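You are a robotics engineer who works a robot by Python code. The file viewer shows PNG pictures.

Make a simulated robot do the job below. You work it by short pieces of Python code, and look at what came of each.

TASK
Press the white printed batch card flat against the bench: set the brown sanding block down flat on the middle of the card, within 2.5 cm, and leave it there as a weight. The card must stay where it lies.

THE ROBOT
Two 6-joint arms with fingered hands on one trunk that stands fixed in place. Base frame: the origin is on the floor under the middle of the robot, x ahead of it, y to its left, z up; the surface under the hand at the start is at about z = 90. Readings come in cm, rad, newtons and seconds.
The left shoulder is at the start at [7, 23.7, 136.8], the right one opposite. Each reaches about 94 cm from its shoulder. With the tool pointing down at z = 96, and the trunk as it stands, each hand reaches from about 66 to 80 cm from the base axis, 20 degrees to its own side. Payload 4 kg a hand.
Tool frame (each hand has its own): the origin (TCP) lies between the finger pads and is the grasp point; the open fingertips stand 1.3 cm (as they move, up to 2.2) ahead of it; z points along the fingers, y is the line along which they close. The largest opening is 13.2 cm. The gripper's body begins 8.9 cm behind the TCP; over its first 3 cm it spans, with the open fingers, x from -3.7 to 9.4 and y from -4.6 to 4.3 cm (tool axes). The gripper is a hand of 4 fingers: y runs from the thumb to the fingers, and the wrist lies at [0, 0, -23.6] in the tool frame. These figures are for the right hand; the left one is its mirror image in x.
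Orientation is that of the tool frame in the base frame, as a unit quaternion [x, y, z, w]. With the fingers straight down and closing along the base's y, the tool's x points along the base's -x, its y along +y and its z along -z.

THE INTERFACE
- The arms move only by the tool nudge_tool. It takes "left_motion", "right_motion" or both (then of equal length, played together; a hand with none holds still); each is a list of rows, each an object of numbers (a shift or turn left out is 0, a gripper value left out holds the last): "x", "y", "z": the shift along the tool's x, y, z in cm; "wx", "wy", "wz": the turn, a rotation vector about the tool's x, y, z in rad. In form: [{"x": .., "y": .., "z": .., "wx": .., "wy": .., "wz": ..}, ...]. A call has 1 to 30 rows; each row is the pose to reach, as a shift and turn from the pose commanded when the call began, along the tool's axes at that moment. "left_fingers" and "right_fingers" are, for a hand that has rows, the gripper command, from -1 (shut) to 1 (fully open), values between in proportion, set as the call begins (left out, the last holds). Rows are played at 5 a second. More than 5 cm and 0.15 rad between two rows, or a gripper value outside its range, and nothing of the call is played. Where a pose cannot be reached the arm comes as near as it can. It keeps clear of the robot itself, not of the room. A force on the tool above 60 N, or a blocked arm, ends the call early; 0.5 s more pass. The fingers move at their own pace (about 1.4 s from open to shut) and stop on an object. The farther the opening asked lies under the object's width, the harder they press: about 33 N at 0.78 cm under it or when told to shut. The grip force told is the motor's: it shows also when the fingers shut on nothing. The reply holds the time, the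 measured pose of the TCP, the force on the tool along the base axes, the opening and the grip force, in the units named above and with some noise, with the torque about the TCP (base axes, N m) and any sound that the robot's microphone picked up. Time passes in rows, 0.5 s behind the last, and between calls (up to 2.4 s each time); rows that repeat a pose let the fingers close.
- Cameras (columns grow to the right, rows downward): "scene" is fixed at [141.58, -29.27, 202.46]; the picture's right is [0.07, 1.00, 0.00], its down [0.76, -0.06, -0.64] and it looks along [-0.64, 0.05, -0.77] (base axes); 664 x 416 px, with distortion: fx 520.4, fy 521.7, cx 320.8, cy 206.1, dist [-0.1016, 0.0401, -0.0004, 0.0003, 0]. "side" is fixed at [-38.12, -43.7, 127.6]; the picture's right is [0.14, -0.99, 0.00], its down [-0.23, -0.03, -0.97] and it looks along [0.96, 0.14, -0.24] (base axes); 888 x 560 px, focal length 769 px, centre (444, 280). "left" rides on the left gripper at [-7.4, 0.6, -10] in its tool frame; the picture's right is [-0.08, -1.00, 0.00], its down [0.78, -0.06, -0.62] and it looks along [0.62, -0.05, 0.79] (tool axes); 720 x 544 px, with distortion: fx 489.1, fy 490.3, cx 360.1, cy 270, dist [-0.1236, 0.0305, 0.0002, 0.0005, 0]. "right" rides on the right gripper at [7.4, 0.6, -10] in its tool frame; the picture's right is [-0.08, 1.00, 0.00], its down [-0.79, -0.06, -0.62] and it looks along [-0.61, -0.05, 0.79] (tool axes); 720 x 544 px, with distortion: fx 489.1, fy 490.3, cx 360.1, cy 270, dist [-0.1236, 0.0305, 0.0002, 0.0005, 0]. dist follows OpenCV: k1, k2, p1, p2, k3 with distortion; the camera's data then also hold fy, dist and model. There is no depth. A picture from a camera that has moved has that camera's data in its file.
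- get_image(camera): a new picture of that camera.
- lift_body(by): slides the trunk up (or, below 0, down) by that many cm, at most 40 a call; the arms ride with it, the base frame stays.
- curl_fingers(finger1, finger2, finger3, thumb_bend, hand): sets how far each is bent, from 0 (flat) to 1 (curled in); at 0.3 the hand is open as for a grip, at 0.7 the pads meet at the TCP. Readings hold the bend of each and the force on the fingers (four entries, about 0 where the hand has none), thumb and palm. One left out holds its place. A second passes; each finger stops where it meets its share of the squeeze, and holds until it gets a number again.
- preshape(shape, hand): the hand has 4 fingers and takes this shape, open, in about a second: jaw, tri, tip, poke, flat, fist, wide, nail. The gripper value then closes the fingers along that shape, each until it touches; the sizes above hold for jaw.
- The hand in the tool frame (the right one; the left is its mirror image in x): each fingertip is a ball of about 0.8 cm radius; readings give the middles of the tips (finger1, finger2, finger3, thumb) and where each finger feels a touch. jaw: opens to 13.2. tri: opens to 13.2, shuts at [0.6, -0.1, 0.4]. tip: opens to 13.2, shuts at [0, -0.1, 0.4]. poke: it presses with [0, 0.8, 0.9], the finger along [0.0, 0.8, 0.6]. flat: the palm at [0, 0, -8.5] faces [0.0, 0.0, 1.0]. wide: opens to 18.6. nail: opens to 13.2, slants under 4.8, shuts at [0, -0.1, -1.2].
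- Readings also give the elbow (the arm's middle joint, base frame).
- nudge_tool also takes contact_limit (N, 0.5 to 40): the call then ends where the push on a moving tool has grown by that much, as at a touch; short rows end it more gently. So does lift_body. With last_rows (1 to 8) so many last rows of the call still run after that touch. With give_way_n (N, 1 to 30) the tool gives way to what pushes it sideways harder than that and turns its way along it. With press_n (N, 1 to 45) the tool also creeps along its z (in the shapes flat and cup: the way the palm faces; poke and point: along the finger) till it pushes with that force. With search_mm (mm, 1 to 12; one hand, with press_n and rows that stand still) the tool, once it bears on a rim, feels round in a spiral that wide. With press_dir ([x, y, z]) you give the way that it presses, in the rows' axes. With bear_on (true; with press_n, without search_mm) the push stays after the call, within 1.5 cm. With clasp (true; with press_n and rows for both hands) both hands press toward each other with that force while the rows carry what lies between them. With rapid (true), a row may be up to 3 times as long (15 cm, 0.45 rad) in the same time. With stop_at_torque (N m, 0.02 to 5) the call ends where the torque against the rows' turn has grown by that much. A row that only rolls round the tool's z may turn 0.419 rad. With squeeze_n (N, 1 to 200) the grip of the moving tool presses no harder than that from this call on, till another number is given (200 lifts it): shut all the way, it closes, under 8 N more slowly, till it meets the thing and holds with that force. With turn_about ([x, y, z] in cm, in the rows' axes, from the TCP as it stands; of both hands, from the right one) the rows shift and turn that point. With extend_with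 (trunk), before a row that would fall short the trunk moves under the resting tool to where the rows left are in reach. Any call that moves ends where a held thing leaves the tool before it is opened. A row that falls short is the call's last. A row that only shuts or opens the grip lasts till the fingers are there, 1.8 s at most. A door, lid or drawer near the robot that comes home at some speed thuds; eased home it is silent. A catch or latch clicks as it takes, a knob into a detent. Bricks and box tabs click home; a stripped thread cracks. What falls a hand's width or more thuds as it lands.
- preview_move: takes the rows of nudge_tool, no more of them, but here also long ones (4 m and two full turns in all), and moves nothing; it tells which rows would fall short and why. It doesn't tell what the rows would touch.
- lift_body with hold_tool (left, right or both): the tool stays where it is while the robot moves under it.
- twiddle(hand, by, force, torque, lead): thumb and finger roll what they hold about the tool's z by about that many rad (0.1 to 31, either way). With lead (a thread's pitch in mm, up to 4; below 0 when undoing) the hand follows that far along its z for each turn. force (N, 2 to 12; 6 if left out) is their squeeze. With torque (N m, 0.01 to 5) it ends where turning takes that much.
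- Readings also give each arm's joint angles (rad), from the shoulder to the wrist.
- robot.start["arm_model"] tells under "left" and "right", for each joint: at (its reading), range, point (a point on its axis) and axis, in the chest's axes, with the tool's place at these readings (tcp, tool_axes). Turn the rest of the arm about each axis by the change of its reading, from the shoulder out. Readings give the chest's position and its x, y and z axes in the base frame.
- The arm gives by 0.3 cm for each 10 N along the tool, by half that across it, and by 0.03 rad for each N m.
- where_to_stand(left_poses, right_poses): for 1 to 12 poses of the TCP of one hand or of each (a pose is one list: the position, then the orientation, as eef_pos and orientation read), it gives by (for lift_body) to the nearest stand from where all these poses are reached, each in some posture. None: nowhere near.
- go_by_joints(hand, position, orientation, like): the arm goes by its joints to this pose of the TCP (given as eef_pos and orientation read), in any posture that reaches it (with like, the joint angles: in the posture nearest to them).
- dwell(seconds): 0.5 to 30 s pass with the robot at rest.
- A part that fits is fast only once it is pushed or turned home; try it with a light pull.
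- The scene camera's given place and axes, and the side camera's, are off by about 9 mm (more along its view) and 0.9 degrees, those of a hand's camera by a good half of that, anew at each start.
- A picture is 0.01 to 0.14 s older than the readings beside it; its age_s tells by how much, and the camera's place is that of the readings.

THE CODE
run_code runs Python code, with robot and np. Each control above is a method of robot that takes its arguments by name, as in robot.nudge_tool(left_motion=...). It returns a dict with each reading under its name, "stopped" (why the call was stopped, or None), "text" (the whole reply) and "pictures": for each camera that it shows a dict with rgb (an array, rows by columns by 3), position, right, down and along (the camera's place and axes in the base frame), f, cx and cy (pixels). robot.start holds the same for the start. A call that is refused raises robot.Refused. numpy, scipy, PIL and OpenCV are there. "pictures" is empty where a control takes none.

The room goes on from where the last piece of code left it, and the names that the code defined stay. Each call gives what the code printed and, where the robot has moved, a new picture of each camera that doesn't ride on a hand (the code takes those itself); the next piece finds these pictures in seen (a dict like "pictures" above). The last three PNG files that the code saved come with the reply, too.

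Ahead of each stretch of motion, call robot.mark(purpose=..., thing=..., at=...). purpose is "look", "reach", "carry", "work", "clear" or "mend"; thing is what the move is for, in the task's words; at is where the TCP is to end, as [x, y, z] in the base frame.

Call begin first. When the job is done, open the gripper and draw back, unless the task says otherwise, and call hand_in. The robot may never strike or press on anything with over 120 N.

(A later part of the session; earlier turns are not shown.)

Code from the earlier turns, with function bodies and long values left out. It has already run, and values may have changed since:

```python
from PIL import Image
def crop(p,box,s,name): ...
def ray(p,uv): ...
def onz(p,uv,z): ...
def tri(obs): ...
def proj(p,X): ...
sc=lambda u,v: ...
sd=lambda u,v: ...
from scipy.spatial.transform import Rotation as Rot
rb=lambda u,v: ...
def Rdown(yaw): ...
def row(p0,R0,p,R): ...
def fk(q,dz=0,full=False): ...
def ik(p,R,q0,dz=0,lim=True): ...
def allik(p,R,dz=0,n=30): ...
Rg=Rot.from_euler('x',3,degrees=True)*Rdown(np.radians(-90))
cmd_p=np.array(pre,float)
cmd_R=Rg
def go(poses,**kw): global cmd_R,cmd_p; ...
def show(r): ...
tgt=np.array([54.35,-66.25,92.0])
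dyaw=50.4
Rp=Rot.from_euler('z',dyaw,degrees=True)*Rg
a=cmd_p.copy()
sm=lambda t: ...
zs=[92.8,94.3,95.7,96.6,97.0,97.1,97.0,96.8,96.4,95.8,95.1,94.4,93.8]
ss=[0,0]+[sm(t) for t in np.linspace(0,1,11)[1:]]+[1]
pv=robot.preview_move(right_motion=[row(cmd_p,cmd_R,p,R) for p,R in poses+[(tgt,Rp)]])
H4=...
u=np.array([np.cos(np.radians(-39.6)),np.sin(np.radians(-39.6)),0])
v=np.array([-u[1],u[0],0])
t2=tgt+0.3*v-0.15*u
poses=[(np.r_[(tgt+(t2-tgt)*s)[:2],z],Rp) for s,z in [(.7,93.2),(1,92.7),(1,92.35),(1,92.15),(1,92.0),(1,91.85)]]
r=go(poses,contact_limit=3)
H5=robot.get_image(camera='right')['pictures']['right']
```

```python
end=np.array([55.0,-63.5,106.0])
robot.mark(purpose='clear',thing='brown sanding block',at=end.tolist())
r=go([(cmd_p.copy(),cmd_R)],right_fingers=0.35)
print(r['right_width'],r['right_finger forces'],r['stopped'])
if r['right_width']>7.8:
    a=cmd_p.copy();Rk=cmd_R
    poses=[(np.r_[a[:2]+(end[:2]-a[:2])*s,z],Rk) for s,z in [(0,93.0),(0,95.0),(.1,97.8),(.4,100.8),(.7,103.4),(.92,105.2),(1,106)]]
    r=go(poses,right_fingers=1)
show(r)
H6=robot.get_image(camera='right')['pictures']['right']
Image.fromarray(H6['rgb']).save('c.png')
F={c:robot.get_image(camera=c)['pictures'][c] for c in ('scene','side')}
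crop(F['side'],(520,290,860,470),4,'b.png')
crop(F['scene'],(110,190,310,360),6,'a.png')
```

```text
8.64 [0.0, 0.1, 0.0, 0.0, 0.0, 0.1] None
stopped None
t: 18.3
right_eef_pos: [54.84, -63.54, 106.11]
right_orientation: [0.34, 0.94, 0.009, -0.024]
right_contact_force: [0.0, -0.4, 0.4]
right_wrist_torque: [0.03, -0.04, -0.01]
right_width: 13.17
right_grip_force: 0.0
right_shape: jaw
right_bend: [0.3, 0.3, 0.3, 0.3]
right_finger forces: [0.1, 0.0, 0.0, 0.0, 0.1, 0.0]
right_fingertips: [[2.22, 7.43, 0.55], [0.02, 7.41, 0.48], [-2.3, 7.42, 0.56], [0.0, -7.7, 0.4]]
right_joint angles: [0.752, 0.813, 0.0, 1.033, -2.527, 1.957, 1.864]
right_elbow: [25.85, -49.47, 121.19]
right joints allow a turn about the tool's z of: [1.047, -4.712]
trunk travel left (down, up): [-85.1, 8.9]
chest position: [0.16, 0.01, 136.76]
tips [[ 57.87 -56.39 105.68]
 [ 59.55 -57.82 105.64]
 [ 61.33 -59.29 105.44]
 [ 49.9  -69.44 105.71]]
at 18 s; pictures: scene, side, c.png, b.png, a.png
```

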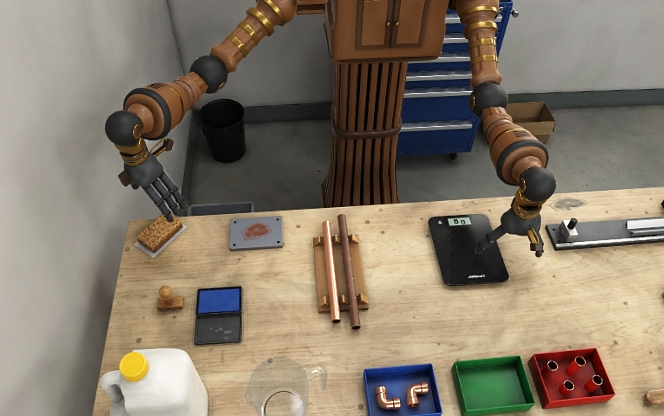

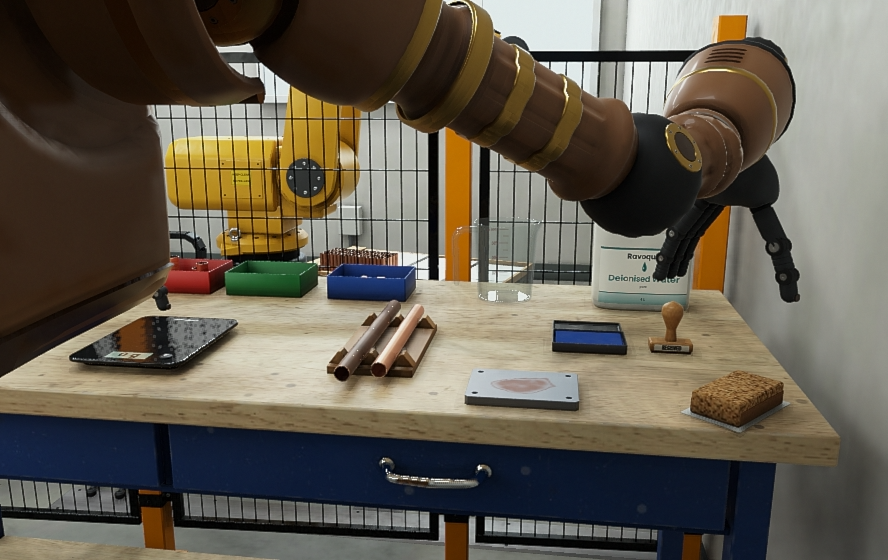

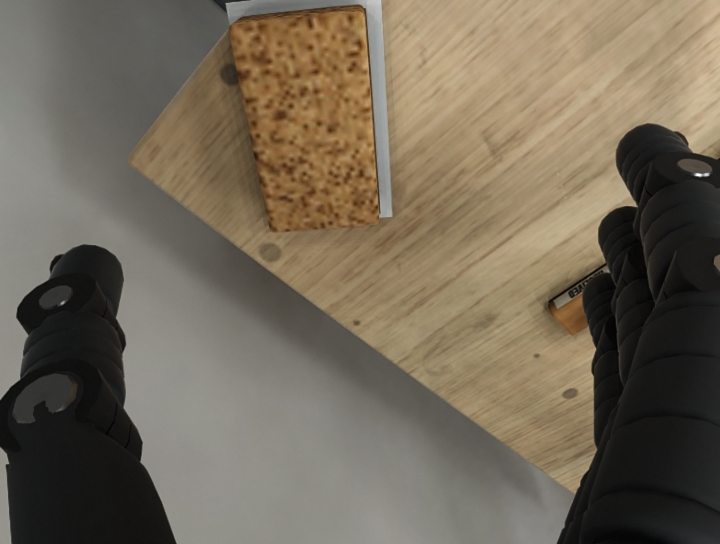

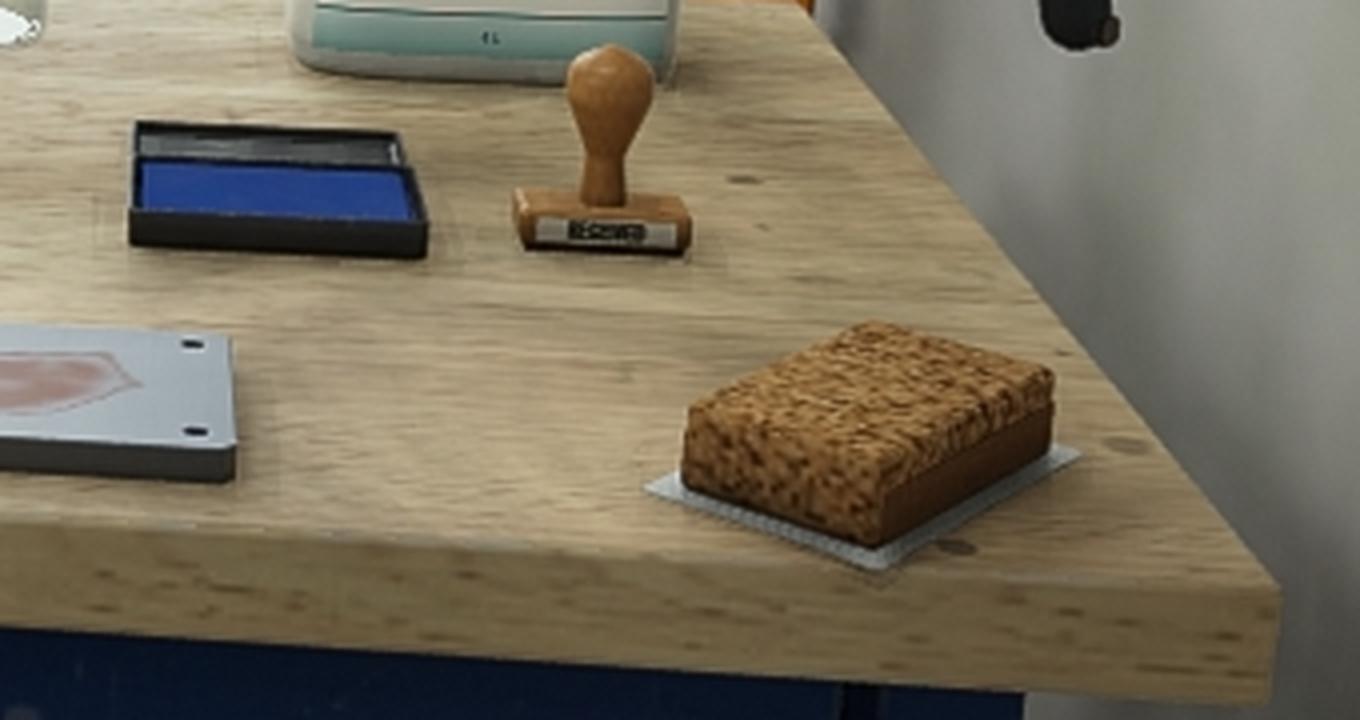

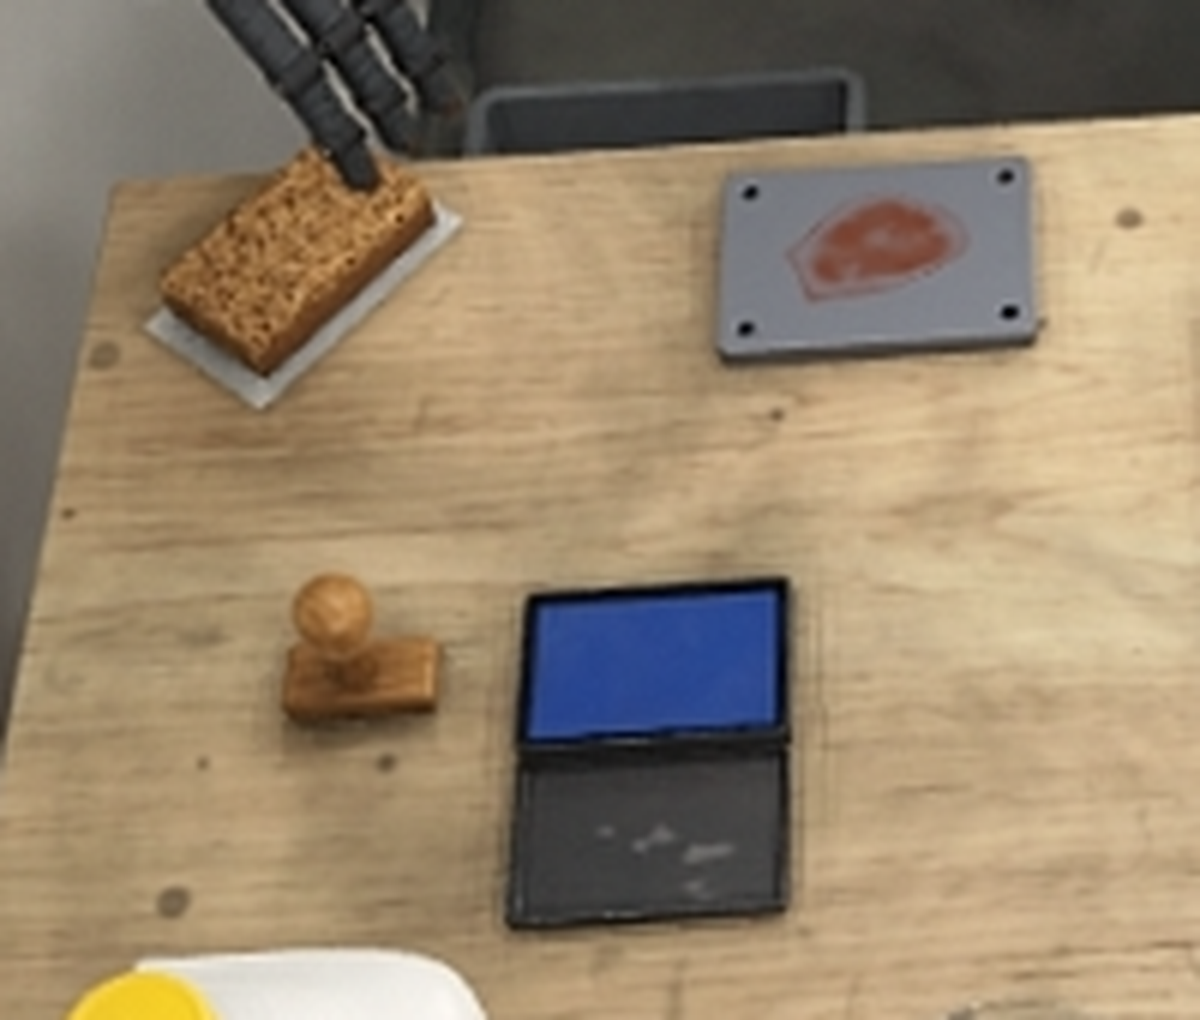

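```python
cb=(onz(F['side'],sd(681,484),90.1)+onz(F['side'],sd(1051,448),90.1))/2
cc=(onz(F['side'],sd(644,488),90.1)+onz(F['side'],sd(1083,453),90.1))/2
print('side',cb,cc,np.linalg.norm(cb-cc))
cb=np.mean([onz(H6,p,92.8) for p in [(229,23),(366,10),(379,224),(272,231)]],0)
cc=(onz(H6,(225,2),90.1)+onz(H6,(392,217),90.1))/2
print('hand',cb,cc,np.linalg.norm((cb-cc)[:2]))
```

```text
side [ 54.54 -66.89  90.1 ] [ 54.16 -66.75  90.1 ] 0.40055293774924894
hand [ 54.2  -66.11  92.8 ] [ 54.37 -66.24  90.1 ] 0.21006749852885678
at 18 s; pictures: none, as the robot has not moved
```

Request:
hand_in()

```text
Handed in.
```

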